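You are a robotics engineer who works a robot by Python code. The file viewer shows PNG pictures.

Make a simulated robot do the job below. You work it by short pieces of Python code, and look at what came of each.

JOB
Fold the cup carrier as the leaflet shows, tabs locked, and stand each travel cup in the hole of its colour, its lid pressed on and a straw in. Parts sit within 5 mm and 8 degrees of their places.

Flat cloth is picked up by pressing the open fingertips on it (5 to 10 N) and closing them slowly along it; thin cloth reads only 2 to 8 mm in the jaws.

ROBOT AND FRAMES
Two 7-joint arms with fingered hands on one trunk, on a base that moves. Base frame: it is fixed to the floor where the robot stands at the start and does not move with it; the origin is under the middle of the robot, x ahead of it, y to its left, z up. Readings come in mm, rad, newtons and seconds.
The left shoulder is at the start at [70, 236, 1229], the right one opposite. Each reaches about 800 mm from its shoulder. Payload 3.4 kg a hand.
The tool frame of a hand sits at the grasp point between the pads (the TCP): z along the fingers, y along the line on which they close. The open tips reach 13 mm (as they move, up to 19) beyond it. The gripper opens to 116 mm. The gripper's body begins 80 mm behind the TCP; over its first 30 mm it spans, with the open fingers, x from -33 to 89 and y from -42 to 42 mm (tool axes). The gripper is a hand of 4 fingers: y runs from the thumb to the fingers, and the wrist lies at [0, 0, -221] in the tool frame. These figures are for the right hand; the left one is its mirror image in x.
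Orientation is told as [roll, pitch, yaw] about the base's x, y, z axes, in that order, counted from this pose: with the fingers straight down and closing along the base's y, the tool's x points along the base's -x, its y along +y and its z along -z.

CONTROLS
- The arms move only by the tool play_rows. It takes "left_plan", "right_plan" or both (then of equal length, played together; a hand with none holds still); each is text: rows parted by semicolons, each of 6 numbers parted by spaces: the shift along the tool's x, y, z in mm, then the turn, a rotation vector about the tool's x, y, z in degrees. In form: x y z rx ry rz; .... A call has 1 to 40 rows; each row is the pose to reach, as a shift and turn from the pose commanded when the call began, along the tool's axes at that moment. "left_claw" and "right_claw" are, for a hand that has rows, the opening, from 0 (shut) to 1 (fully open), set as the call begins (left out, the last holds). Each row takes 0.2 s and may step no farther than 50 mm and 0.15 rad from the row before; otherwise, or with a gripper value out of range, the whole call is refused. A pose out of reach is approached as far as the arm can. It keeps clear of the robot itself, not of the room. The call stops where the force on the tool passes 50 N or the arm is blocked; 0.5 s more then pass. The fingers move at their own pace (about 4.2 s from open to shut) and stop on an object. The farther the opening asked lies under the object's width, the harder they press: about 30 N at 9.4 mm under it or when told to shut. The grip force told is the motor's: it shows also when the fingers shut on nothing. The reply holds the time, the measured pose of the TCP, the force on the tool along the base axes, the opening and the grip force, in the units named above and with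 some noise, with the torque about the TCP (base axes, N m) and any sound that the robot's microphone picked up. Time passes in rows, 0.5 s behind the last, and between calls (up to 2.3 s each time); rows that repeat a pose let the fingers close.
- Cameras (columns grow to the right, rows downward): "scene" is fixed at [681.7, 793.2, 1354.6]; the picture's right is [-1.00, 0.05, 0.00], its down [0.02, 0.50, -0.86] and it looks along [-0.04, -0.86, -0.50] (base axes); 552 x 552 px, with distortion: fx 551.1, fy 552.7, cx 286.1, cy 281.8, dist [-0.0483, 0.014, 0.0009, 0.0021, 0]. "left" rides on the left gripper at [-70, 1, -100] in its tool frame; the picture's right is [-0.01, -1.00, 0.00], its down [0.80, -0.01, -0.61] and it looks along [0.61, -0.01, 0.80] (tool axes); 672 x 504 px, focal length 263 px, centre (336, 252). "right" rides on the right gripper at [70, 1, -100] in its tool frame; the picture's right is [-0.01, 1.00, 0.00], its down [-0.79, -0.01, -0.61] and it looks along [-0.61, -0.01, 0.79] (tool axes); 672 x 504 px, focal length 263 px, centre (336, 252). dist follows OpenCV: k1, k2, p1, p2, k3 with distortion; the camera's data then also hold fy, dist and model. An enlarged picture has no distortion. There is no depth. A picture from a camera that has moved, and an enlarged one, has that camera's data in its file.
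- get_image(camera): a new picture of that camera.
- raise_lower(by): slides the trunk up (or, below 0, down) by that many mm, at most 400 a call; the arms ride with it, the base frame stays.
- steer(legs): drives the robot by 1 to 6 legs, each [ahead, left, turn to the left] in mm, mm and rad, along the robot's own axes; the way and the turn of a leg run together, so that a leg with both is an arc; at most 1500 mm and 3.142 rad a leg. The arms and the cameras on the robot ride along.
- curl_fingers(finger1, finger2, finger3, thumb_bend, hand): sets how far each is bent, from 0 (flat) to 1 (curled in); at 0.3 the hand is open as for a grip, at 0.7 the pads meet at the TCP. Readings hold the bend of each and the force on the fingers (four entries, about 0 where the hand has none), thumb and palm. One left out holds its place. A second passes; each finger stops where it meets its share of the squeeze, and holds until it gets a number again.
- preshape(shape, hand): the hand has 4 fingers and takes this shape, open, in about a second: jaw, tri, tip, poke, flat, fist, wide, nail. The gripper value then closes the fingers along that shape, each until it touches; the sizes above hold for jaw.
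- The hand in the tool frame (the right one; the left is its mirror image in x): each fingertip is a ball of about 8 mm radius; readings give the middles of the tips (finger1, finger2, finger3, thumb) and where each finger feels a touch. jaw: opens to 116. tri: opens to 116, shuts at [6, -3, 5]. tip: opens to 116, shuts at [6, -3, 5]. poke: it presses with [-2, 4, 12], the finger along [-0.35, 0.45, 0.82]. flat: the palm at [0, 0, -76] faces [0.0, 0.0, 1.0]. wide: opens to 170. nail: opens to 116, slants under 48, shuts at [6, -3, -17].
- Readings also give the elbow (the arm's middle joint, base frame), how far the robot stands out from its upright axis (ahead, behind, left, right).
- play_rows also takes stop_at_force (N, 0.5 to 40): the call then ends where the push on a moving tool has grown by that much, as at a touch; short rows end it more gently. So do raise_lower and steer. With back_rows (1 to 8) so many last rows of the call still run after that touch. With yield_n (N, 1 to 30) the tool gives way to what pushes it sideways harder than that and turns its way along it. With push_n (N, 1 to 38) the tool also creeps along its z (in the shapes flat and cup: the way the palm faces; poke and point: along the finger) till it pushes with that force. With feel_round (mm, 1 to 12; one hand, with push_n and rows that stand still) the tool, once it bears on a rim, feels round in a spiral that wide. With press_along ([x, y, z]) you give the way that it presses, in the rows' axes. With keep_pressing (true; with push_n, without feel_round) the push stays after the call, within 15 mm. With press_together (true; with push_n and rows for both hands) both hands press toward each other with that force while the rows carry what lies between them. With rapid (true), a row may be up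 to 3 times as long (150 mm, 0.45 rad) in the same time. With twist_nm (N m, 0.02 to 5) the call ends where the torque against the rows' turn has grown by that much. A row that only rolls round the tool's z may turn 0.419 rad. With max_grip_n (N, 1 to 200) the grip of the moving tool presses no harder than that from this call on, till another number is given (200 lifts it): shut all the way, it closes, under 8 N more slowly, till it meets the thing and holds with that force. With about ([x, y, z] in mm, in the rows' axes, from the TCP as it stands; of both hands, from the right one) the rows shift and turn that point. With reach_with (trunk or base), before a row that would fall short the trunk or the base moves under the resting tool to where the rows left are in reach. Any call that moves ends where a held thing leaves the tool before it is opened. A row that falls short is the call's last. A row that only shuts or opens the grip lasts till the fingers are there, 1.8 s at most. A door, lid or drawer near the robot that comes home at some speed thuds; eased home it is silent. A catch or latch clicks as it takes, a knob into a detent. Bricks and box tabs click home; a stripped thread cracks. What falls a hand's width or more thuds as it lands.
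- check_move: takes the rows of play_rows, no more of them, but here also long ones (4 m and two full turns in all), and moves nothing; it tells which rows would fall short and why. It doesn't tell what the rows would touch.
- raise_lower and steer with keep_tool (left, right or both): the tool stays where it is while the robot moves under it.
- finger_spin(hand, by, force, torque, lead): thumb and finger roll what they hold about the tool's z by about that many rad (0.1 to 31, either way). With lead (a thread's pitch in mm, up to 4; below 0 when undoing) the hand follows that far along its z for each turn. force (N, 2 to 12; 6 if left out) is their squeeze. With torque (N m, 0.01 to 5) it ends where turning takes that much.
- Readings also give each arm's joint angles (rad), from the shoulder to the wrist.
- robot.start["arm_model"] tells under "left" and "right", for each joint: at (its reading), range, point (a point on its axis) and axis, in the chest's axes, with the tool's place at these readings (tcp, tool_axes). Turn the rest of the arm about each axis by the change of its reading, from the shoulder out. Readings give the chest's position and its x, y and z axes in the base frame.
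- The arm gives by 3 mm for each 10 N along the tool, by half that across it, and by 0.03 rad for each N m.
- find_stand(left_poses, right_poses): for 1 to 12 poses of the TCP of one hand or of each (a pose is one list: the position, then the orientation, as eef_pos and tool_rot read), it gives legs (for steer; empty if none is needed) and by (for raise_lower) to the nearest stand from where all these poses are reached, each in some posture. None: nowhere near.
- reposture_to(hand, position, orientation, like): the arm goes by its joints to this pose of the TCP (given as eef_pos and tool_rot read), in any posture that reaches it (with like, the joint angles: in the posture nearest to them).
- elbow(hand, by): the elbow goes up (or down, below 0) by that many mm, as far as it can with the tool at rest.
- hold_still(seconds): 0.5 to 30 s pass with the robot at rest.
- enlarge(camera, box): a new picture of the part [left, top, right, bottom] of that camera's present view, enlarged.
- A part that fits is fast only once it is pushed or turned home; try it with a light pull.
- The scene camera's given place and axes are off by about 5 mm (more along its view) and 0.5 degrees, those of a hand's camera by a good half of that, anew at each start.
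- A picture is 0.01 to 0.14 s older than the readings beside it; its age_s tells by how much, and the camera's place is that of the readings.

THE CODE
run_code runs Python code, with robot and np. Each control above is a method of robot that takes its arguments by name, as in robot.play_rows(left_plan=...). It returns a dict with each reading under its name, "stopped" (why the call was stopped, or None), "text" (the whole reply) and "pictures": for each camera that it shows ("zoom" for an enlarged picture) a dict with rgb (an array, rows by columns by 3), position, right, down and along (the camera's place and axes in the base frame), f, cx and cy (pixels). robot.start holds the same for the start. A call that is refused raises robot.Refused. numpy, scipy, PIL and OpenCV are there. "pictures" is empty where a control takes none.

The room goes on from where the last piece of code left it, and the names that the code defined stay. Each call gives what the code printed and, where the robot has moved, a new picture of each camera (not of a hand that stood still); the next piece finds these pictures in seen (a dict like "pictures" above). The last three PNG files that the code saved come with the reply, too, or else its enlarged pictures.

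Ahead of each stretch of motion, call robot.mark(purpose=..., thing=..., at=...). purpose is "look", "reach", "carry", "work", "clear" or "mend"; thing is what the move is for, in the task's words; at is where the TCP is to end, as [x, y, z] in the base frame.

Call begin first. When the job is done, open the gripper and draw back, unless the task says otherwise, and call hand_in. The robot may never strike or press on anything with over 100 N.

Request:
begin()

```text
The code runs in /workdir/runs/start0.
time_s: 0.0
left_eef_pos: [493.9, 147.9, 1125.1]
left_tool_rot: [0.001, 0.003, 0.0]
left_ft_force: [0.3, 0.9, 0.2]
left_moment: [-0.01, -0.01, 0.0]
left_width: 116.0
left_finger_force: 0.1
left_shape: jaw
left_bend: [0.3, 0.3, 0.3, 0.3]
left_finger forces: [0.1, 0.0, 0.1, 0.1, 0.0, 0.0]
left_fingertips: [[-19.1, 66.1, 5.4], [19.1, 65.8, 5.0], [18.8, -65.2, 5.2], [-18.6, -66.1, 4.4]]
left_joint angles: [1.611, 0.616, -1.26, 1.595, -1.529, 1.902, -0.579]
left_elbow: [308.4, 370.6, 1246.5]
right_eef_pos: [369.4, -180.9, 1144.9]
right_tool_rot: [0.001, 0.002, 0.001]
right_ft_force: [-0.2, 0.3, 0.4]
right_moment: [0.0, 0.01, -0.02]
right_width: 115.8
right_finger_force: 0.1
right_shape: jaw
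right_bend: [0.3, 0.3, 0.3, 0.3]
right_finger forces: [0.0, 0.0, 0.0, 0.0, 0.0, 0.0]
right_fingertips: [[18.5, 66.5, 5.9], [-19.7, 66.2, 4.9], [-19.3, -66.5, 5.5], [19.3, -65.7, 5.3]]
right_joint angles: [-0.25, 2.531, 0.576, 2.128, -0.691, 1.225, 2.381]
right_elbow: [150.1, -379.9, 1451.1]
trunk travel left (down, up): [-736.0, 204.0]
robot x, y, heading: [0.7, -2.6, 0.004]
stands out: [588.0, 263.0, 444.0, 454.0]
chest position: [4.4, 0.4, 1228.5]
chest axes: [[1.0, 0.0, -0.0026], [0.0, 1.0, 0.0001], [0.0026, -0.0001, 1.0]]
at 0 s; pictures: scene, right, left
```

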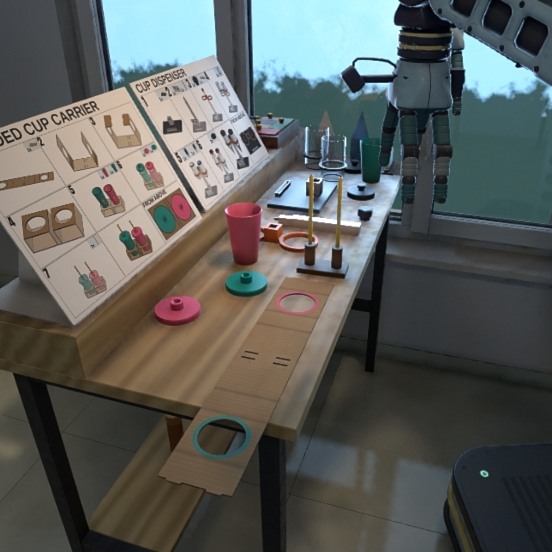

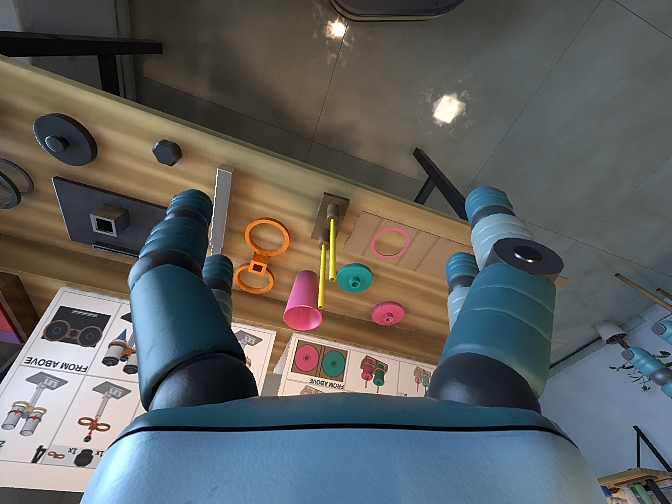

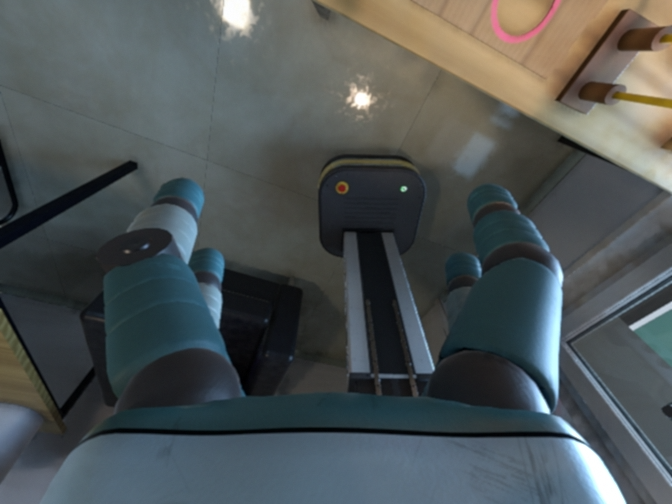

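```python
from PIL import Image
import os
def save(p,name,scale=1):
    a=p['rgb'] if isinstance(p,dict) else p
    im=Image.fromarray(np.asarray(a).astype(np.uint8))
    if scale!=1: im=im.resize((int(im.width*scale),int(im.height*scale)),Image.LANCZOS)
    im.save(name)
def zoom(cam,box,name=None):
    r=robot.enlarge(camera=cam,box=box)
    p=r['pictures']['zoom']
    if name: save(p,name)
    return p
print(robot.start.keys())
p=zoom('scene',[0,80,210,330],'a.png'); print(p['rgb'].shape,{k:v for k,v in p.items() if k!='rgb'})
p=zoom('scene',[0,100,110,210],'b.png')
p=zoom('scene',[60,90,170,200],'c.png')
print(robot.start['arm_model'])
```

```text
dict_keys(['stopped', 'text', 'time_s', 'left_eef_pos', 'left_tool_rot', 'left_ft_force', 'left_moment', 'left_width', 'left_finger_force', 'left_shape', 'left_bend', 'left_finger forces', 'left_fingertips', 'left_joint angles', 'left_elbow', 'right_eef_pos', 'right_tool_rot', 'right_ft_force', 'right_moment', 'right_width', 'right_finger_force', 'right_shape', 'right_bend', 'right_finger forces', 'right_fingertips', 'right_joint angles', 'right_elbow', 'trunk travel left (down, up)', 'robot x, y, heading', 'stands out', 'chest position', 'chest axes', 'pictures', 'arm_model'])
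(552, 552, 3) {'position': array([ 681.7,  793.2, 1354.6]), 'right': array([-0.9989,  0.0473,  0.    ]), 'down': array([ 0.0238,  0.502 , -0.8645]), 'along': array([-0.0409, -0.8636, -0.5026]), 'f': 1195.8, 'cx': 643.0, 'cy': 446.3, 'age_s': 0.113}
{'left': {'at': [1.61024, 0.61593, -1.25943, 1.59453, -1.52978, 1.90311, -0.58032], 'range': [[-1.15192, 2.96706], [-0.40143, 2.56563], [-2.56563, 2.56563], [0.03491, 2.51327], [-2.86234, 2.86234], [-2.00713, 2.00713], [-3.00197, 3.00197]], 'point': [[66.8, 169.3, 0.2], [66.8, 236.2, 0.2], [133.7, 283.6, 3.1], [305.3, 371.9, 19.1], [379.2, 311.2, 52.1], [485.9, 148.1, 119.9], [486.1, 148.1, 64.9]], 'axis': [[0.0, -1.0, 0.0001], [-0.042, 0.0001, 0.9991], [-0.8155, -0.5778, -0.0342], [0.2168, -0.2501, -0.9436], [-0.5171, 0.7905, -0.3283], [0.8362, 0.5484, 0.0033], [-0.004, 0.0001, 1.0]], 'slides': [False, False, False, False, False, False, False], 'tcp': [486.8, 148.0, -101.5], 'tool_axes': [[-1.0, -0.0001, -0.004], [-0.0001, 1.0, -0.0001], [0.004, -0.0001, -1.0]]}, 'right': {'at': [-0.24888, 2.53108, 0.57596, 2.12686, -0.69167, 1.22487, 2.38028], 'range': [[-1.15192, 2.96706], [-0.40143, 2.56563], [-2.56563, 2.56563], [0.03491, 2.51327], [-2.86234, 2.86234], [-2.00713, 2.00713], [-3.00197, 3.00197]], 'point': [[66.8, -169.1, 0.3], [66.8, -236.0, 0.3], [83.2, -283.0, 65.5], [147.0, -379.9, 220.5], [228.4, -321.0, 208.7], [362.6, -180.3, 139.3], [362.8, -180.2, 84.3]], 'axis': [[0.0, -1.0, 0.0001], [-0.9698, 0.0, 0.2438], [0.1998, -0.5732, 0.7947], [-0.411, 0.6872, 0.599], [0.65, 0.6816, -0.336], [-0.7242, 0.6895, -0.0024], [0.0041, 0.0008, -1.0]], 'slides': [False, False, False, False, False, False, False], 'tcp': [363.5, -180.1, -82.1], 'tool_axes': [[-1.0, -0.0004, -0.0041], [-0.0004, 1.0, 0.0008], [0.0041, 0.0008, -1.0]]}}
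at 0 s; pictures: a.png, b.png, c.png
```

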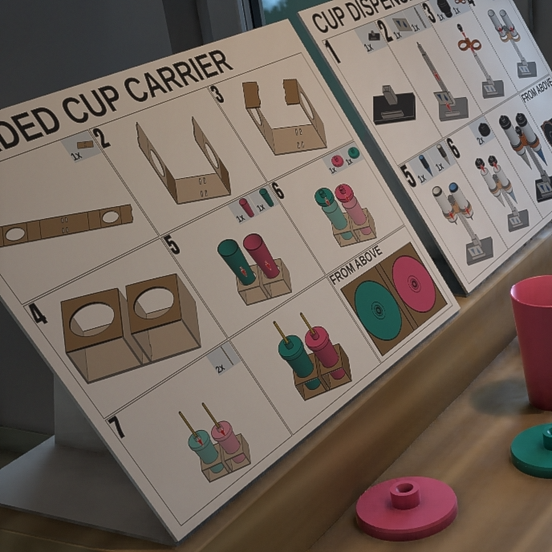

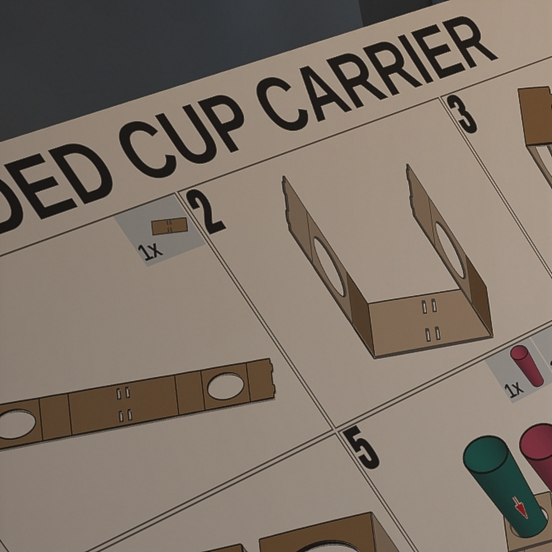

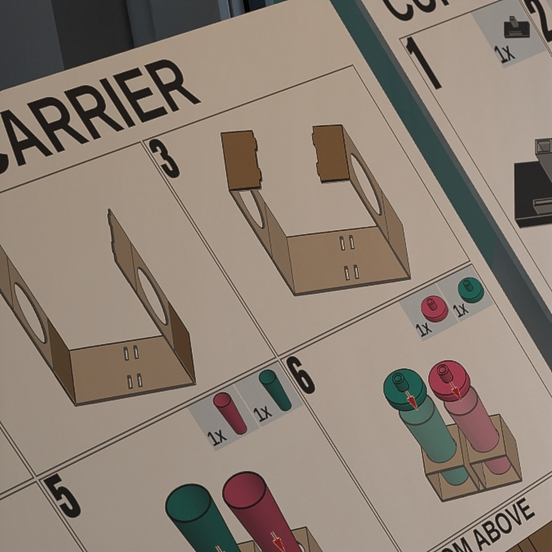

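```python
p=zoom('scene',[5,175,100,270],'a.png')
p=zoom('scene',[60,210,170,320],'b.png')
p=zoom('scene',[130,260,370,500],'c.png')
```

```text
at 0 s; pictures: a.png, b.png, c.png
```

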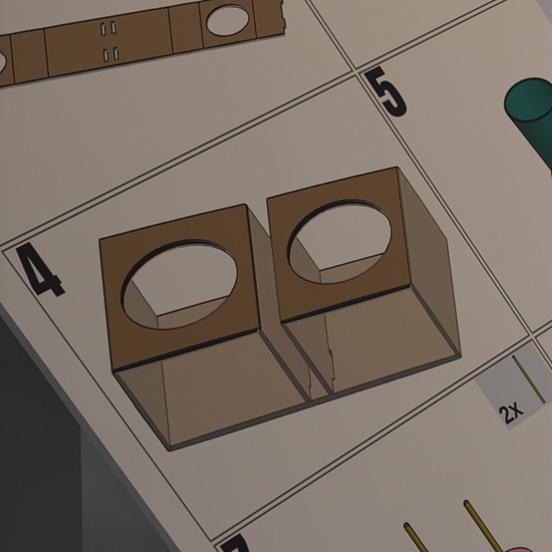

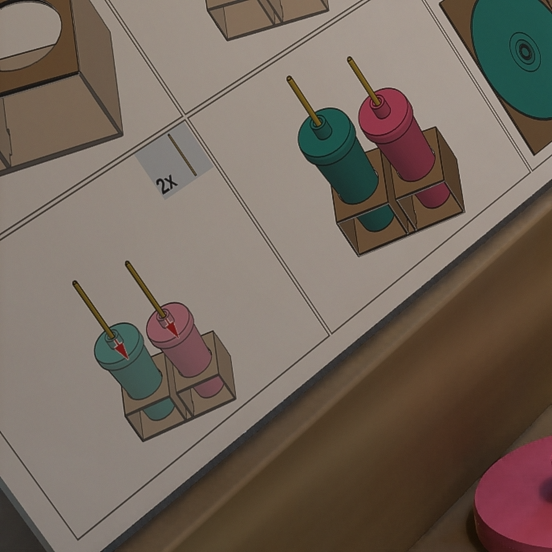

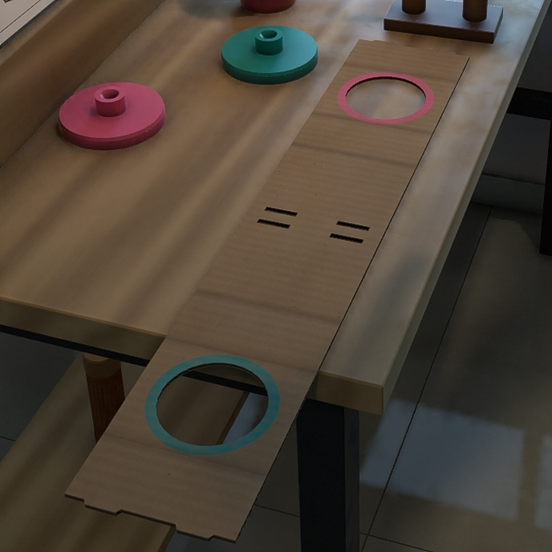

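```python
p=zoom('scene',[210,100,410,300],'a.png')
p=zoom('scene',[150,390,270,510],'b.png')
p=zoom('scene',[215,270,335,390],'c.png')
```

```text
at 0 s; pictures: a.png, b.png, c.png
```

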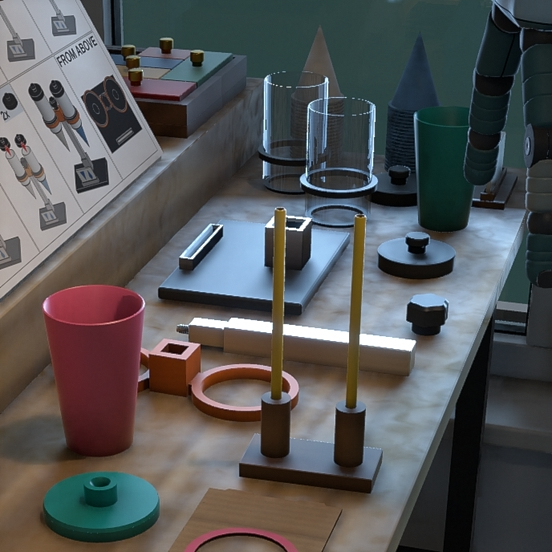

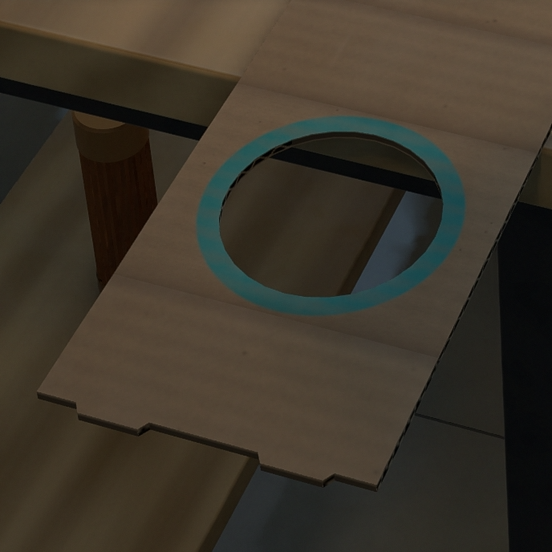

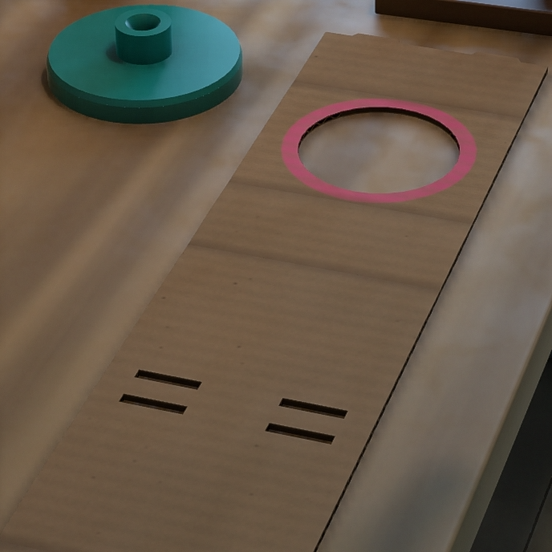

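```python
Z={}
Z['r1']=zoom('right',[270,170,480,340],'a.png')
Z['l1']=zoom('left',[400,0,672,204],'b.png')
Z['r2']=zoom('right',[260,320,460,410],'c.png')
for k in Z: print(k,Z[k]['rgb'].shape,{a:v for a,v in Z[k].items() if a!='rgb'})
S0=robot.start['pictures']
for k in S0: print(k,{a:v for a,v in S0[k].items() if a!='rgb'})
```

```text
r1 (504, 672, 3) {'position': array([ 300.1, -180.2, 1243.7]), 'right': array([0.0074, 1.    , 0.0015]), 'down': array([ 0.7955, -0.0067,  0.6059]), 'along': array([ 0.6059, -0.0034, -0.7956]), 'f': 780.7, 'cx': 220.4, 'cy': 243.1, 'age_s': 0.104}
l1 (504, 672, 3) {'position': array([ 562.3,  149.7, 1223.2]), 'right': array([ 8.2e-03, -1.0e+00,  5.0e-04]), 'down': array([-0.795 , -0.0062,  0.6066]), 'along': array([-0.6066, -0.0054, -0.795 ]), 'f': 650.6, 'cx': -158.1, 'cy': 622.6, 'age_s': 0.102}
r2 (504, 672, 3) {'position': array([ 300.1, -180.2, 1243.7]), 'right': array([0.0074, 1.    , 0.0015]), 'down': array([ 0.7955, -0.0067,  0.6059]), 'along': array([ 0.6059, -0.0034, -0.7956]), 'f': 884.8, 'cx': 255.4, 'cy': -127.7, 'age_s': 0.104}
scene {'position': array([ 681.7,  793.2, 1354.6]), 'right': array([-0.9989,  0.0473,  0.    ]), 'down': array([ 0.0238,  0.502 , -0.8645]), 'along': array([-0.0409, -0.8636, -0.5026]), 'f': 551.1, 'cx': 286.1, 'cy': 281.8, 'fy': 552.7, 'dist': array([-0.0483,  0.014 ,  0.0009,  0.0021,  0.    ]), 'model': 'radial', 'age_s': 0.113}
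right {'position': array([ 300.1, -180.2, 1243.7]), 'right': array([0.0074, 1.    , 0.0015]), 'down': array([ 0.7955, -0.0067,  0.6059]), 'along': array([ 0.6059, -0.0034, -0.7956]), 'f': 263.3, 'cx': 336.0, 'cy': 252.0, 'age_s': 0.104}
left {'position': array([ 562.3,  149.7, 1223.2]), 'right': array([ 8.2e-03, -1.0e+00,  5.0e-04]), 'down': array([-0.795 , -0.0062,  0.6066]), 'along': array([-0.6066, -0.0054, -0.795 ]), 'f': 263.3, 'cx': 336.0, 'cy': 252.0, 'age_s': 0.102}
at 0 s; pictures: a.png, b.png, c.png
```

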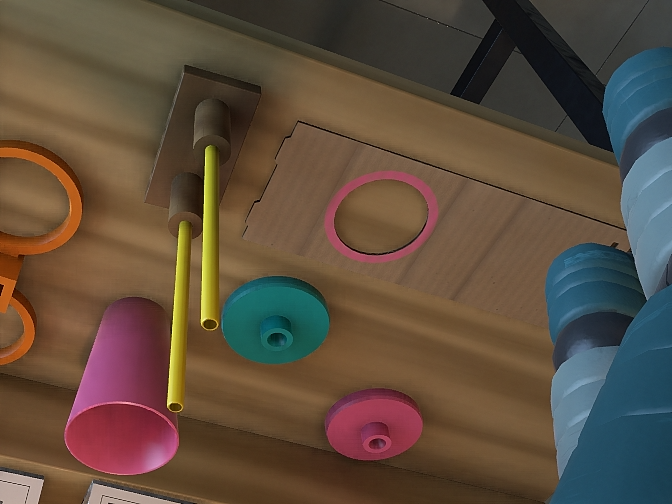

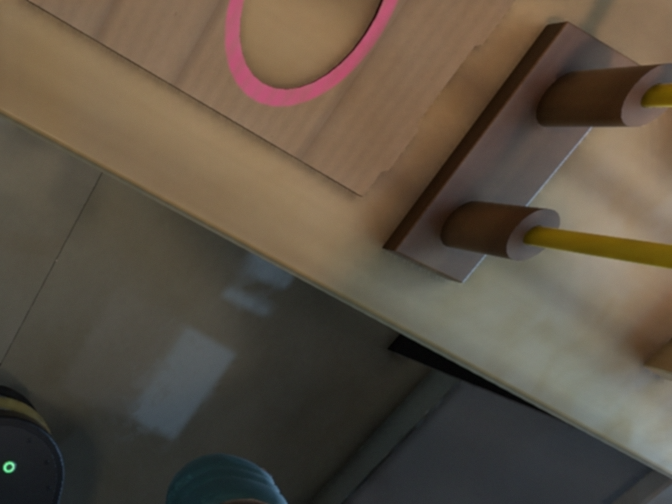

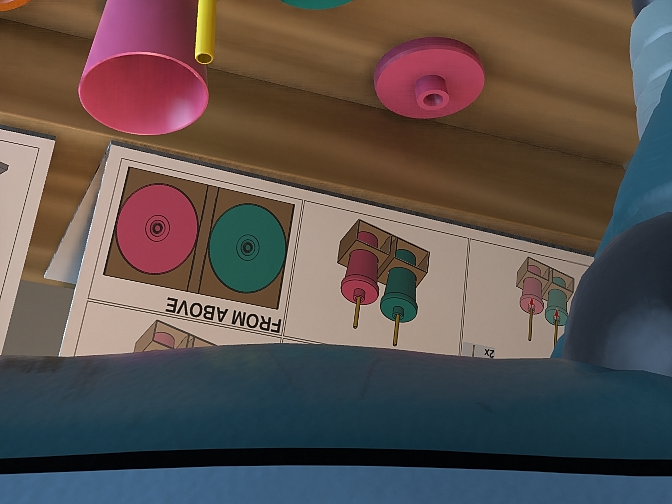

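```python
import cv2
from scipy.spatial.transform import Rotation as Rot
np.set_printoptions(precision=3,suppress=True,linewidth=150)
def ray(p,uv):
    u,v=uv
    if 'dist' in p:
        K=np.array([[p['f'],0,p['cx']],[0,p['fy'],p['cy']],[0,0,1]])
        x,y=cv2.undistortPoints(np.array([[[u,v]]],float),K,np.array(p['dist']))[0,0]
    else:
        x=(u-p['cx'])/p['f']; y=(v-p['cy'])/p['f']
    d=np.array(p['right'])*x+np.array(p['down'])*y+np.array(p['along'])
    return np.array(p['position'],float),d/np.linalg.norm(d)
def onz(p,uv,z):
    o,d=ray(p,uv); return o+d*(z-o[2])/d[2]
def proj(p,P):
    P=np.asarray(P,float); d=P-np.array(p['position'])
    z=d@np.array(p['along']); x=d@np.array(p['right'])/z; y=d@np.array(p['down'])/z
    fy=p.get('fy',p['f'])
    if 'dist' in p:
        k1,k2,p1,p2,k3=p['dist']; r2=x*x+y*y; k=1+k1*r2+k2*r2**2+k3*r2**3
        x,y=x*k+2*p1*x*y+p2*(r2+2*x*x), y*k+p1*(r2+2*y*y)+2*p2*x*y
    return np.stack([x*p['f']+p['cx'],y*fy+p['cy']],-1)
def tri(*obs):
    A=np.zeros((3,3));b=np.zeros(3);rs=[]
    for p,uv in obs:
        o,d=ray(p,uv);M=np.eye(3)-np.outer(d,d);A+=M;b+=M@o;rs.append((o,M))
    X=np.linalg.solve(A,b)
    return X,[round(float(np.linalg.norm(M@(X-o))),1) for o,M in rs]
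Z['s1']=zoom('scene',[215,270,335,390])
Z['s2']=zoom('scene',[130,260,370,500])
Z['s3']=zoom('scene',[210,100,410,300])
Z['s4']=zoom('scene',[150,390,270,510])
print(tri((Z['l1'],(362,195)),(Z['r1'],(298,122)),(Z['s1'],(548,63))))
print(tri((Z['r1'],(244,238)),(Z['s1'],(326,32))))
print('teal lid',tri((Z['r1'],(276,339)),(Z['s1'],(143,22))))
print('pink lid',tri((Z['r1'],(377,443)),(Z['s2'],(110,94))))
print('straw1',tri((Z['r1'],(209,324)),(Z['s3'],(360,215))))
print('straw2',tri((Z['r1'],(175,407)),(Z['s3'],(280,209))))
print('pinkcup',tri((Z['r1'],(122,438)),(Z['s3'],(94,303))))
def ortho(p,x0,x1,y0,y1,z,s=1.0):
    # rows: x from x1 down to x0, cols: y from y1 to y0
    xs=np.arange(x1,x0,-1/s); ys=np.arange(y1,y0,-1/s)
    X,Y=np.meshgrid(xs,ys,indexing='ij')
    uv=proj(p,np.stack([X,Y,np.full_like(X,z)],-1)).astype(np.float32)
    return cv2.remap(np.asarray(p['rgb']).astype(np.uint8),uv[...,0],uv[...,1],cv2.INTER_CUBIC)
```

```text
(array([ 538.785, -132.242,  806.798]), [4.2, 1.2, 5.1])
(array([ 634.094, -166.623,  804.828]), [3.5, 3.5])
teal lid (array([ 713.152, -142.301,  825.42 ]), [3.5, 3.5])
pink lid (array([836.761, -52.636, 824.642]), [3.7, 3.7])
straw1 (array([ 530.58 , -187.648, 1003.461]), [3.8, 3.8])
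straw2 (array([ 584.111, -204.323, 1002.561]), [3.7, 3.7])
pinkcup (array([ 715.885, -249.008,  915.89 ]), [4.7, 4.7])
at 0 s; pictures: 015_zoom.png, 016_zoom.png, 017_zoom.png
```

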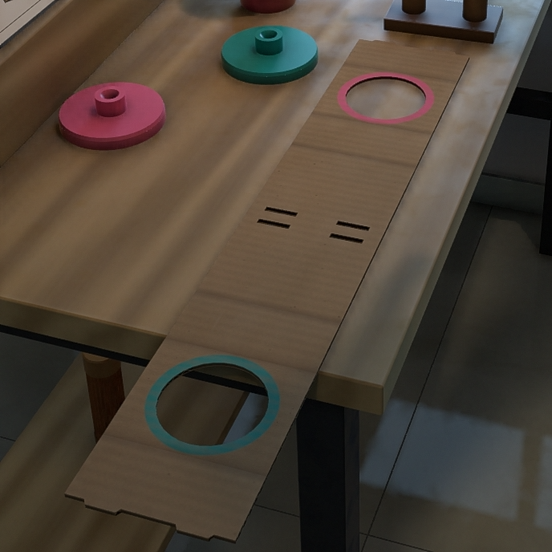

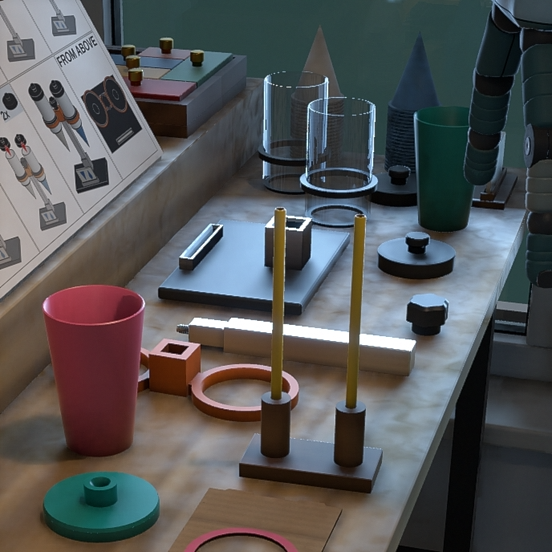

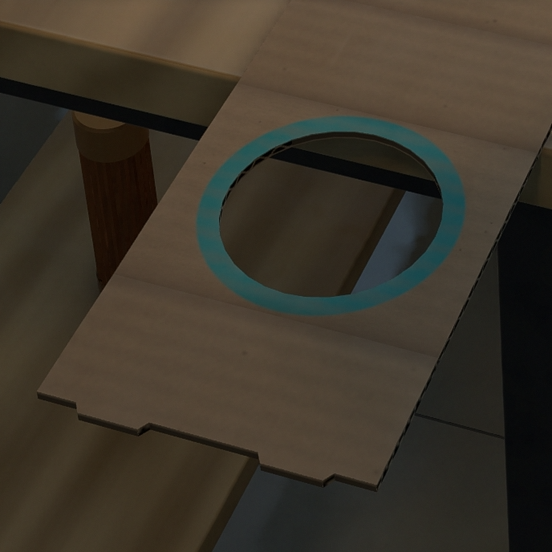

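```python
zt=806
o=ortho(Z['s2'],450,950,-250,500,zt,1.4); save(o,'a.png')
for n,uv in dict(c1=(38,394),c2=(378,487),t1=(78,414),t2=(138,431),t3=(261,465),t4=(324,481),cr1=(114,276),cr1b=(437,359),cr2=(237,84),cr2b=(541,152)).items():
    print(n,onz(Z['s4'],uv,zt))
for n,uv in dict(c1=(326,32),c2=(548,63),cr1=(293,85),cr1b=(521,121),cr2=(231,181),cr2b=(472,224),cr3=(191,243),cr3b=(440,290),s1=(138,373),s1b=(200,386),s2=(122,398),s2b=(184,411),s3=(281,402),s3b=(346,415),s4=(268,428),s4b=(333,440)).items():
    print(n,onz(Z['s1'],uv,zt))
for n,uv in dict(cr3=(196,291),cr3b=(338,321),tc=(384,388),te=(0,298),te2=(545,0)).items():
    print(n,onz(Z['s2'],uv,zt))
o=ortho(S0['scene'],100,1100,-1000,600,803,0.7); save(o,'b.png')
o=ortho(S0['right'],100,1100,-1000,600,803,0.7); save(o,'c.png')
```

```text
c1 [819.022 320.277 806.   ]
c2 [725.544 354.809 806.   ]
t1 [807.213 327.511 806.   ]
t2 [790.382 333.894 806.   ]
t3 [756.642 346.425 806.   ]
t4 [739.753 352.263 806.   ]
cr1 [803.791 279.164 806.   ]
cr1b [710.877 313.438 806.   ]
cr2 [775.421 202.014 806.   ]
cr2b [680.76  235.944 806.   ]
c1 [ 636.689 -169.24   806.   ]
c2 [ 542.795 -137.883  806.   ]
cr1 [ 652.749 -124.665  806.   ]
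cr1b [559.743 -91.25  806.   ]
cr2 [680.008 -51.5   806.   ]
cr2b [587.292 -16.587 806.   ]
cr3 [695.921  -8.748 806.   ]
cr3b [603.42   26.505 806.   ]
s1 [714.765  71.791 806.   ]
s1b [692.825  80.327 806.   ]
s2 [720.109  85.86  806.   ]
s2b [698.431  94.179 806.   ]
s3 [664.616  90.742 806.   ]
s3b [642.34   99.058 806.   ]
s4 [669.538 104.928 806.   ]
s4b [647.514 112.489 806.   ]
cr3 [759.1   158.277 806.   ]
cr3b [667.23 191.14 806.  ]
tc [641.761 250.236 806.   ]
te [885.807 159.087 806.   ]
te2 [ 460.035 -234.868  806.   ]
at 0 s; pictures: a.png, b.png, c.png
```

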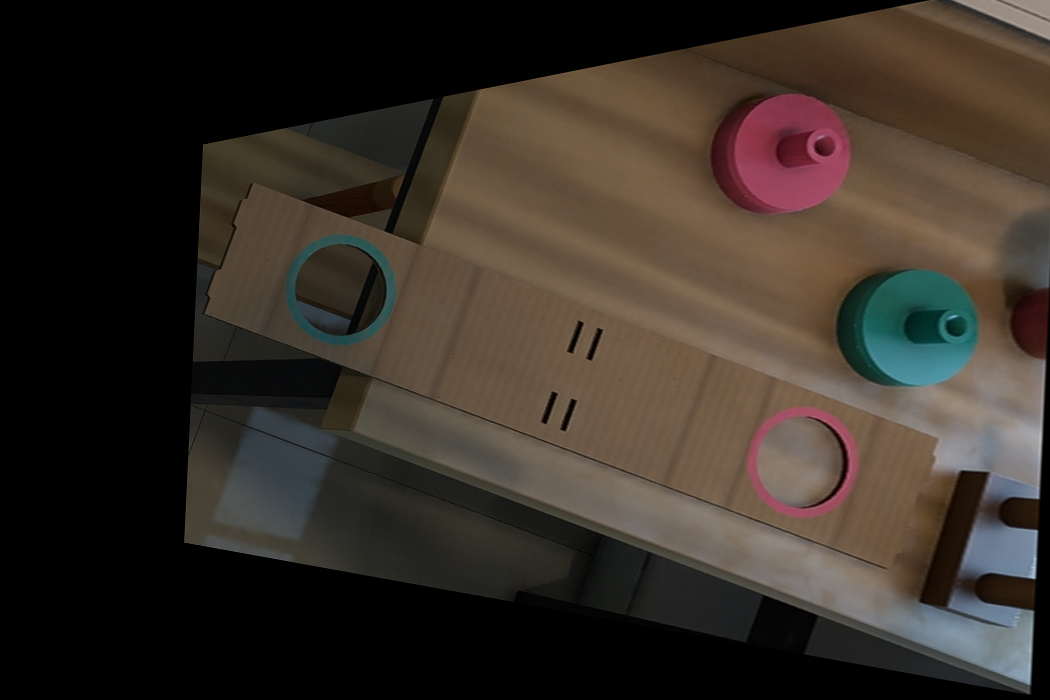

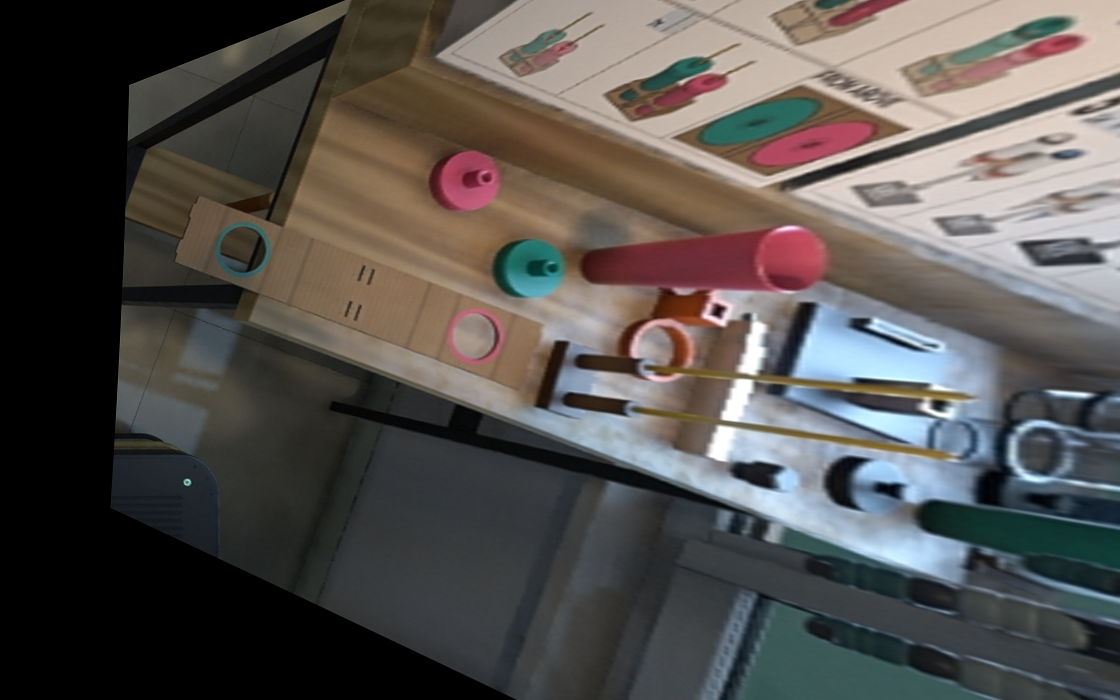

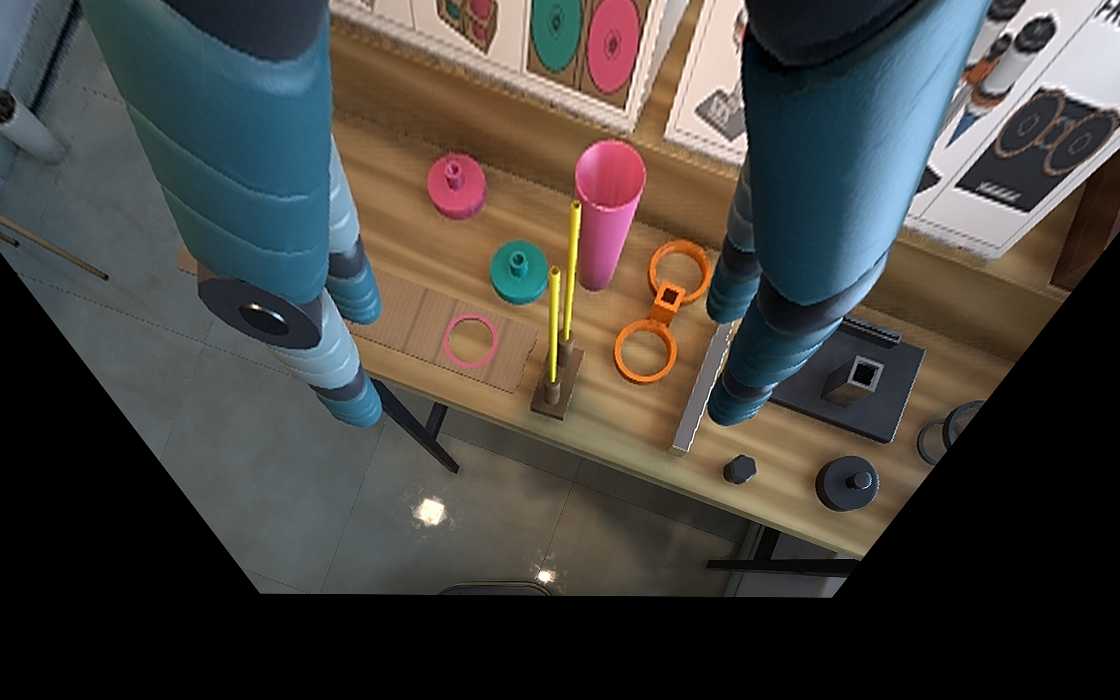

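```python
Z['h']=zoom('scene',[320,0,540,220],'a.png')
a=np.asarray(Z['h']['rgb']).astype(float); save(np.clip(255*(a/255)**0.6,0,255),'a.png',1.8)
Z['r3']=zoom('right',[0,20,260,260],'b.png')
Z['s5']=zoom('scene',[330,110,420,200],'c.png')
AM=robot.start['arm_model']
def fk(hand,q,chest_p,chest_R,allp=False):
    m=AM[hand]; R=np.eye(3); t=np.zeros(3); pts=[]
    for i in range(7):
        p=np.array(m['point'][i]); ax=np.array(m['axis'][i]); ax=ax/np.linalg.norm(ax)
        pts.append(R@p+t)
        Ri=Rot.from_rotvec(ax*(q[i]-m['at'][i])).as_matrix()
        t=R@(p-Ri@p)+t; R=R@Ri
    P=R@np.array(m['tcp'])+t; RT=R@np.array(m['tool_axes']).T
    if allp: return chest_p+chest_R@P, chest_R@RT, np.array([chest_p+chest_R@x for x in pts])
    return chest_p+chest_R@P, chest_R@RT
R0=np.diag([-1.,1,-1])
def rpy2R(r): return Rot.from_euler('xyz',r).as_matrix()@R0
def R2rpy(R): return Rot.from_matrix(R@R0).as_euler('xyz')
st=robot.start
for h in ['left','right']:
    P,R,pts=fk(h,st[h+'_joint angles'],np.array(st['chest position']),np.array(st['chest axes']).T,True)
    print(h,P,R2rpy(R),st[h+'_eef_pos']);print(pts)
for uv in [(322,165),(422,165),(372,156),(322,250),(424,245)]: print(onz(S0['left'],uv,200))
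print([m for m in dir(robot) if not m.startswith('_')])
```

```text
left [ 490.901  148.132 1125.888] [-0.001 -0.002  0.001] [493.9, 147.9, 1125.1]
[[  71.201  169.7   1228.543]
 [  71.201  236.6   1228.55 ]
 [ 138.103  284.004 1231.331]
 [ 309.73   372.311 1247.009]
 [ 383.676  311.563 1279.817]
 [ 490.457  148.38  1347.29 ]
 [ 490.544  148.343 1292.289]]
right [ 367.099 -179.6   1144.855] [0.001 0.001 0.   ] [369.4, -180.9, 1144.9]
[[  71.201 -168.7   1228.609]
 [  71.201 -235.6   1228.603]
 [  87.842 -282.612 1293.733]
 [ 152.216 -379.54  1448.479]
 [ 233.522 -320.587 1436.298]
 [ 367.312 -179.813 1366.257]
 [ 367.235 -179.71  1311.257]]
[208.353 200.908 200.   ]
[ 211.488 -189.535  200.   ]
[244.475   8.857 200.   ]
[-206.727  210.888  200.   ]
[-172.931 -278.595  200.   ]
['Refused', 'start']
at 0 s; pictures: a.png, b.png, c.png
```

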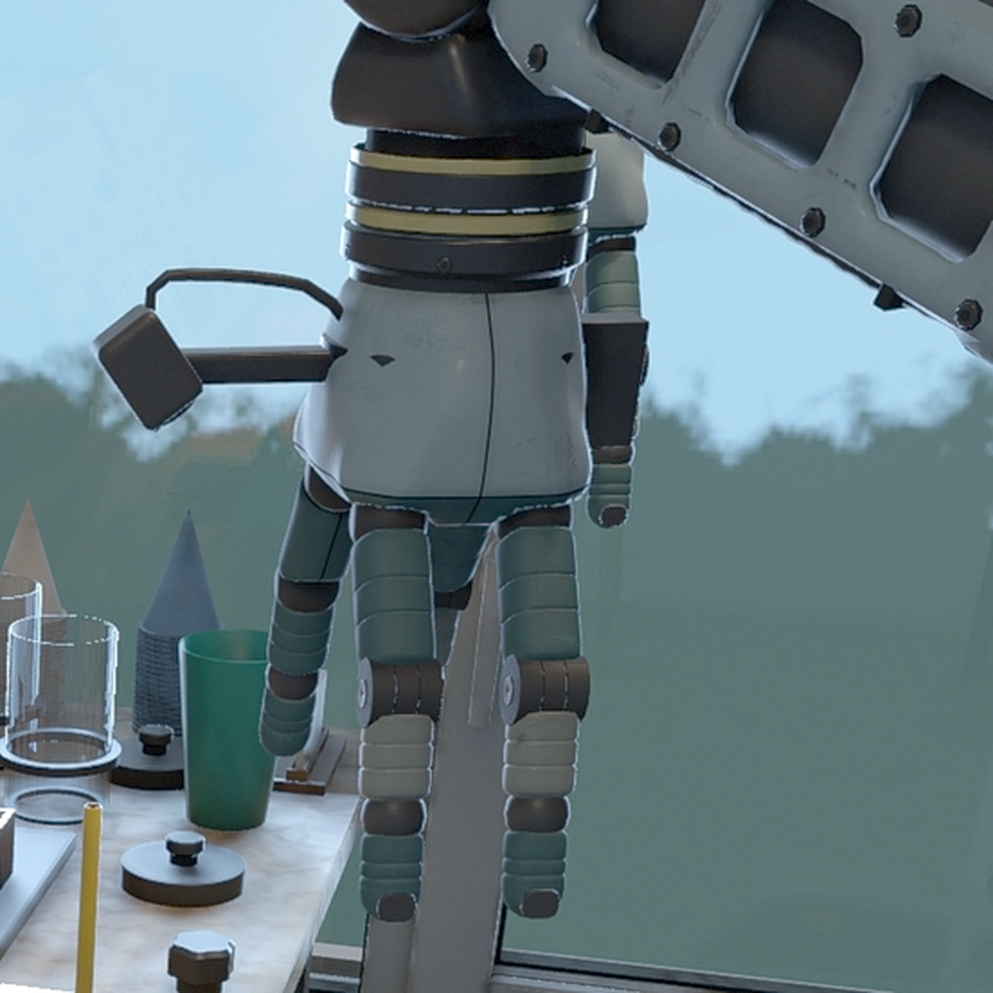

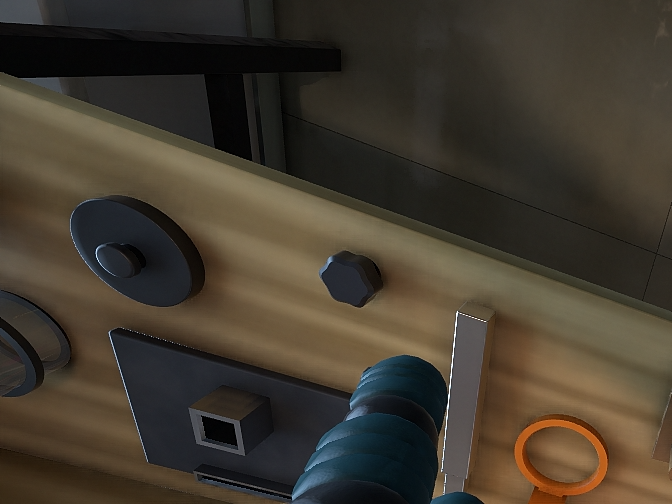

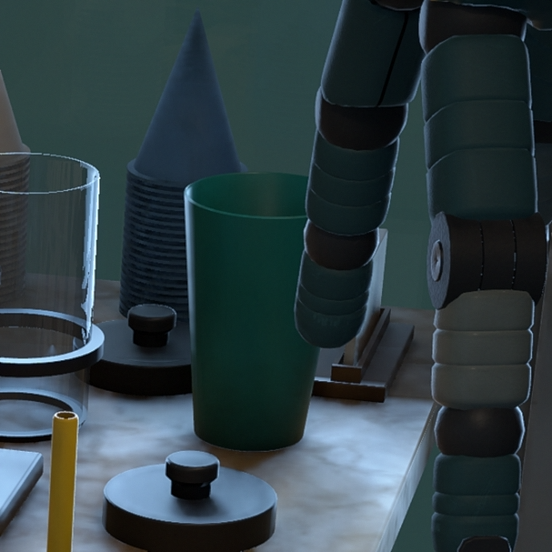

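```python
from scipy.optimize import least_squares
def Rz(t): return Rot.from_rotvec([0,0,t]).as_matrix()
def Rx(t): return Rot.from_rotvec([t,0,0]).as_matrix()
def Ry(t): return Rot.from_rotvec([0,t,0]).as_matrix()
D=np.pi/180
TO=np.array([679.,94.,803.]); TR=Rz(-20.4*D)
def toT(P): return TR.T@(np.asarray(P)-TO)
def frT(p): return TO+TR@np.asarray(p,float)
print('foot L',toT(onz(S0['right'],(417,150),20)),'foot R',toT(onz(S0['right'],(163,48),20)))
print('stand',[toT(onz(Z['r1'],uv,803)) for uv in [(262,87),(186,66)]],toT(onz(Z['l1'],(384,247),803)),toT(onz(Z['l1'],(548,25),803)))
print('corner',toT(onz(Z['l1'],(362,195),806)),toT(onz(Z['r1'],(298,122),806)),toT(onz(Z['r1'],(244,238),806)),toT(onz(Z['s1'],(548,63),806)))
print('edge',[toT(onz(Z['l1'],uv,803)) for uv in [(0,113),(672,478)]],[toT(onz(Z['r1'],uv,803)) for uv in [(190,0),(610,150)]],toT(onz(Z['s2'],(384,388),803)))
print('green cup',toT(onz(Z['s5'],(248,428),803)),toT(onz(Z['s5'],(255,195),916)))
print('table right end',toT(onz(Z['s5'],(436,315),803)))
print('pink cup',toT([715.9,-249,915.9]),'lids',toT([713.2,-142.3,825]),toT([836.8,-52.6,825]))
def ik(hand,P,R,cp,cR,q0,w=0.02):
    lo,hi=np.array(AM[hand]['range']).T
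    def f(q):
        p,r=fk(hand,q,cp,cR)
        return np.r_[(p-P)/100,Rot.from_matrix(R.T@r).as_rotvec()*2,w*(q-q0)]
    s=least_squares(f,np.clip(q0,lo+1e-3,hi-1e-3),bounds=(lo,hi))
    return s.x,np.linalg.norm(s.fun[:6])*100
def frame(z,y):
    z=np.array(z,float);z/=np.linalg.norm(z);y=np.array(y,float);y-=z*(y@z);y/=np.linalg.norm(y)
    return np.stack([np.cross(y,z),y,z],1)
LB,LW,LD,LF=89.,46.,82.,45.
def chain(s,a1,a2,a3,r):
    # s=+1 teal side, -1 pink; returns (b,z) of the point r along the flap
    t=np.cumsum([a1,a2,a3])*D; L=np.array([LW,LD,r])
    return s*(LB+(L*np.cos(t)).sum()),(L*np.sin(t)).sum()
BO=frT([5.5,-0.8,1.5]); BR=Rz(-36.4*D)
rng=np.random.default_rng(0)
def sols(hand,P,R,cp,cR,n=14):
    lo,hi=np.array(AM[hand]['range']).T; out=[]
    for i in range(n):
        q,e=ik(hand,P,R,cp,cR,rng.uniform(lo,hi),0.002)
        if e<0.5: out.append(q)
    return out
rp=frT([-550,110,0]); hd=-34*D
cp=np.array([rp[0],rp[1],1228.]); cR=Rz(hd); print(rp)
for sy in (1,-1):
    q=np.array(st['left_joint angles']); P0,Rs=fk('left',q,cp,cR)
    b,z=chain(1,0,0,0,23); P1=BO+BR@[-45,b,z]; R1=BR@frame([1,0,0],[0,0,sy])
    rv=Rot.from_matrix(Rs.T@R1).as_rotvec(); print('sy',sy,np.linalg.norm(rv)/D)
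    for t in np.linspace(0,1,10):
        q,e=ik('left',P0+(P1-P0)*t,Rs@Rot.from_rotvec(rv*t).as_matrix(),cp,cR,q)
    for an in [(0,0,0),(45,0,0),(90,0,0),(90,0,45),(90,0,90),(90,45,90),(90,90,90)]:
        b,z=chain(1,*an,23); q,e=ik('left',BO+BR@[-45,b,z],BR@Rx(sum(an)*D)@frame([1,0,0],[0,0,sy]),cp,cR,q)
        print(an,q,round(e,2),BR.T@(fk('left',q,cp,cR,True)[2][3]-BO))
```

```text
foot L [ -52.523   76.896 -783.   ] foot R [ -52.652 -987.857 -783.   ]
stand [array([ -66.613, -291.046,    0.   ]), array([ -63.808, -339.429,    0.   ])] [ -70.396 -293.775    0.   ] [  27.399 -290.264    0.   ]
corner [ -56.62  -260.321    3.   ] [ -53.311 -261.426    3.   ] [  43.664 -260.613    3.   ] [ -46.835 -264.817    3.   ]
edge [array([-95.095, -61.912,   0.   ]), array([-104.825, -597.101,    0.   ])] [array([-103.086, -350.113,    0.   ]), array([-102.307,  -61.401,    0.   ])] [-88.532 130.598   0.   ]
green cup [  -8.391 -888.348    0.   ] [  -3.206 -886.503  113.   ]
table right end [  -71.844 -1090.747     0.   ]
pink cup [ 154.146 -308.625  112.9  ] lids [ 114.423 -209.559   22.   ] [199.004 -82.401  22.   ]
[201.838 388.816 803.   ]
sy 1 121.29825890782533
(0, 0, 0) [ 1.316  0.179 -2.566  1.435 -2.862  1.583 -0.538] 127.03 [-251.906  236.126  332.587]
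(45, 0, 0) [ 1.641  0.213 -2.566  1.869 -2.862  1.712 -1.348] 98.79 [-238.017  246.174  419.344]
(90, 0, 0) [ 1.732  0.007 -2.566  1.924 -2.862  1.76  -2.087] 50.38 [-233.432  189.907  444.56 ]
(90, 0, 45) [ 1.703 -0.035 -2.566  1.882 -2.862  1.759 -2.87 ] 46.09 [-233.265  178.56   436.468]
(90, 0, 90) [ 2.073 -0.401 -2.566  2.118 -2.36   1.626 -3.002] 127.87 [-276.117   80.521  521.479]
(90, 45, 90) [ 2.268 -0.401 -2.566  2.332 -2.507  1.416 -3.002] 254.73 [-299.287   79.554  563.474]
(90, 90, 90) [ 2.803 -0.401 -2.566  2.494 -2.862  0.63  -3.002] 393.19 [-398.946   75.386  647.714]
sy -1 118.42023956849305
(0, 0, 0) [-0.179  0.212 -0.133  1.329 -2.842 -0.442 -0.088] 0.0 [-528.895  245.183  154.624]
(45, 0, 0) [-0.324  0.044 -0.049  1.828 -2.862 -0.069 -1.038] 0.05 [-567.187  200.38   155.274]
(90, 0, 0) [-0.373 -0.33  -0.162  1.921 -2.862  0.017 -2.214] 0.06 [-570.204   96.437  173.532]
(90, 0, 45) [-0.368 -0.332 -0.187  1.874 -2.862 -0.03  -3.002] 3.2 [-568.892   95.196  173.685]
(90, 0, 90) [-0.192  0.295 -0.322  1.853 -2.862  0.023 -3.002] 84.03 [-533.631  261.99   158.909]
(90, 45, 90) [ 0.569  0.731 -1.029  1.894 -2.862  0.666 -3.002] 154.43 [-382.994  361.723  246.588]
(90, 90, 90) [ 1.296 -0.231 -2.566  1.337 -2.862  1.629 -2.163] 59.37 [-258.066  124.834  329.836]
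at 0 s; pictures: none, as the robot has not moved
```

```python
def elbow_pt(hand,P,R,cp,cR,psi):
    m=AM[hand]; pts=np.array(m['point'])
    S=cp+cR@pts[1]; W=P-R[:,2]*221.4
    l1=np.linalg.norm(pts[3]-pts[1]); l2=np.linalg.norm(pts[5]-pts[3]); d=np.linalg.norm(W-S); n=(W-S)/d
    x=(l1*l1-l2*l2+d*d)/(2*d); r=np.sqrt(max(l1*l1-x*x,0))
    out=cR@np.array([0,1. if hand=='left' else -1,0]); e2=out-n*(out@n); e2/=np.linalg.norm(e2)
    e1=np.cross(n,e2)*(-1 if hand=='left' else 1)
    return S+n*x+r*(np.cos(psi)*e1+np.sin(psi)*e2),d
def ik_e(hand,P,R,cp,cR,psi,q0):
    E,d=elbow_pt(hand,P,R,cp,cR,psi)
    def f(q):
        p,r,pts=fk(hand,q,cp,cR,True)
        return np.r_[(p-P)/100,Rot.from_matrix(R.T@r).as_rotvec()*2,(pts[3]-E)/3000]
    s=least_squares(f,q0); return s.x,np.linalg.norm(s.fun[:6])*100,d
wrap=lambda q:(q+np.pi)%(2*np.pi)-np.pi
for psi in (30,60,90):
  for sy in (1,):
   for q0 in ([0.3,0.6,-0.8,1.4,-1.5,1,0],[0.3,0.6,-0.8,1.4,1.5,-1,0]):
    q=np.array(q0,float); print('psi',psi,'sy',sy)
    for an in [(0,0,0),(45,0,0),(90,0,0),(90,0,45),(90,0,90),(90,45,90),(90,90,90)]:
        b,z=chain(1,*an,23); P=BO+BR@[-45,b,z]; R=BR@Rx(sum(an)*D)@frame([1,0,0],[0,0,sy])
        q,e,d=ik_e('left',P,R,cp,cR,psi*D,q)
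        if sum(an)==0: q=wrap(q)
        if sum(an)%90==0: print('  ',an,q,round(e,1),round(d))
```

```text
psi 30 sy 1
   (0, 0, 0) [-0.132  0.391 -0.365  1.33   0.803  0.53  -0.394] 0.0 490
   (90, 0, 0) [-0.159  0.255 -0.547  1.921  1.834  0.559 -3.295] 0.0 378
   (90, 0, 90) [-0.141  0.195 -0.59   1.811  1.679  0.573 -4.743] 0.0 402
   (90, 90, 90) [-0.032 -0.027 -0.645  1.241  1.094  0.692 -5.739] 0.0 503
psi 30 sy 1
   (0, 0, 0) [-0.132  0.391 -0.365  1.33   0.803  0.53  -0.394] 0.0 490
   (90, 0, 0) [-0.159  0.255 -0.547  1.921  1.834  0.559 -3.295] 0.0 378
   (90, 0, 90) [-0.141  0.195 -0.59   1.811  1.679  0.573 -4.743] 0.0 402
   (90, 90, 90) [-0.032 -0.027 -0.645  1.241  1.094  0.692 -5.739] 0.0 503
psi 60 sy 1
   (0, 0, 0) [ 0.095  0.664 -0.884  1.33   1.406  0.804 -0.615] 0.0 490
   (90, 0, 0) [ 0.174  0.584 -0.962  1.921  2.013  0.943 -3.09 ] 0.0 378
   (90, 0, 90) [ 0.184  0.496 -1.006  1.811  1.933  0.953 -4.612] 0.0 402
   (90, 90, 90) [ 0.209  0.18  -1.083  1.241  1.592  0.972 -5.827] 0.0 503
psi 60 sy 1
   (0, 0, 0) [ 0.095  0.664 -0.884  1.33   1.406  0.804 -0.615] 0.0 490
   (90, 0, 0) [ 0.174  0.584 -0.962  1.921  2.013  0.943 -3.09 ] 0.0 378
   (90, 0, 90) [ 0.184  0.496 -1.006  1.811  1.933  0.953 -4.612] 0.0 402
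   (90, 90, 90) [ 0.209  0.18  -1.083  1.241  1.592  0.972 -5.827] 0.0 503
psi 90 sy 1
   (0, 0, 0) [ 0.518  0.78  -1.57   1.329  1.823  1.108 -0.599] 0.0 490
   (90, 0, 0) [ 0.712  0.721 -1.57   1.921  2.239  1.29  -2.853] 0.0 378
   (90, 0, 90) [ 0.67   0.618 -1.57   1.811  2.195  1.298 -4.408] 0.0 402
   (90, 90, 90) [ 0.524  0.257 -1.57   1.241  2.     1.252 -5.755] 0.0 503
psi 90 sy 1
   (0, 0, 0) [ 0.518  0.78  -1.57   1.329  1.823  1.108 -0.599] 0.0 490
   (90, 0, 0) [ 0.712  0.721 -1.57   1.921  2.239  1.29  -2.853] 0.0 378
   (90, 0, 90) [ 0.67   0.618 -1.57   1.811  2.195  1.298 -4.408] 0.0 402
   (90, 90, 90) [ 0.524  0.257 -1.57   1.241  2.     1.252 -5.755] 0.0 503
at 0 s; pictures: none, as the robot has not moved
```

```python
last=robot.start
def show(r,hands=('left','right'),extra=False):
    global last; last=r
    print('t',r['time_s'],'stopped:',r['stopped'])
    for h in hands:
        print(h,'pos',r[h+'_eef_pos'],'rot',r[h+'_tool_rot'],'F',r[h+'_ft_force'],'M',r[h+'_moment'],'w',r[h+'_width'],'g',r[h+'_finger_force'])
        if extra: print('   ',r[h+'_shape'],'bend',r[h+'_bend'],'ff',r[h+'_finger forces'],'tips',r[h+'_fingertips'],'\n    q',r[h+'_joint angles'],'elbow',r[h+'_elbow'])
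    known=set(robot.start.keys())
    for l in r['text'].split('\n'):
        if l.split(':')[0] not in known: print('  >',l)
robot.mark(purpose='reach',thing='teal end flap of the cup carrier',at=[790,313,805])
r=robot.preshape(shape='tip',hand='left'); show(r,['left'],True)
```

```text
t 0.9 stopped: None
left pos [494.2, 147.8, 1125.6] rot [0.001, 0.003, 0.0] F [0.7, 0.5, 0.7] M [0.03, -0.05, 0.0] w 116.0 g 0.2
    tip bend [0.3, 0.3, 0.3, 0.3] ff [0.1, 0.1, 0.0, 0.0, 0.0, 0.0] tips [[-19.1, 66.1, 5.4], [19.1, 65.8, 5.0], [18.8, -65.2, 5.2], [-18.6, -66.1, 4.4]] 
    q [1.611, 0.614, -1.26, 1.592, -1.529, 1.904, -0.581] elbow [310.1, 370.4, 1248.7]
at 1 s; pictures: scene
```

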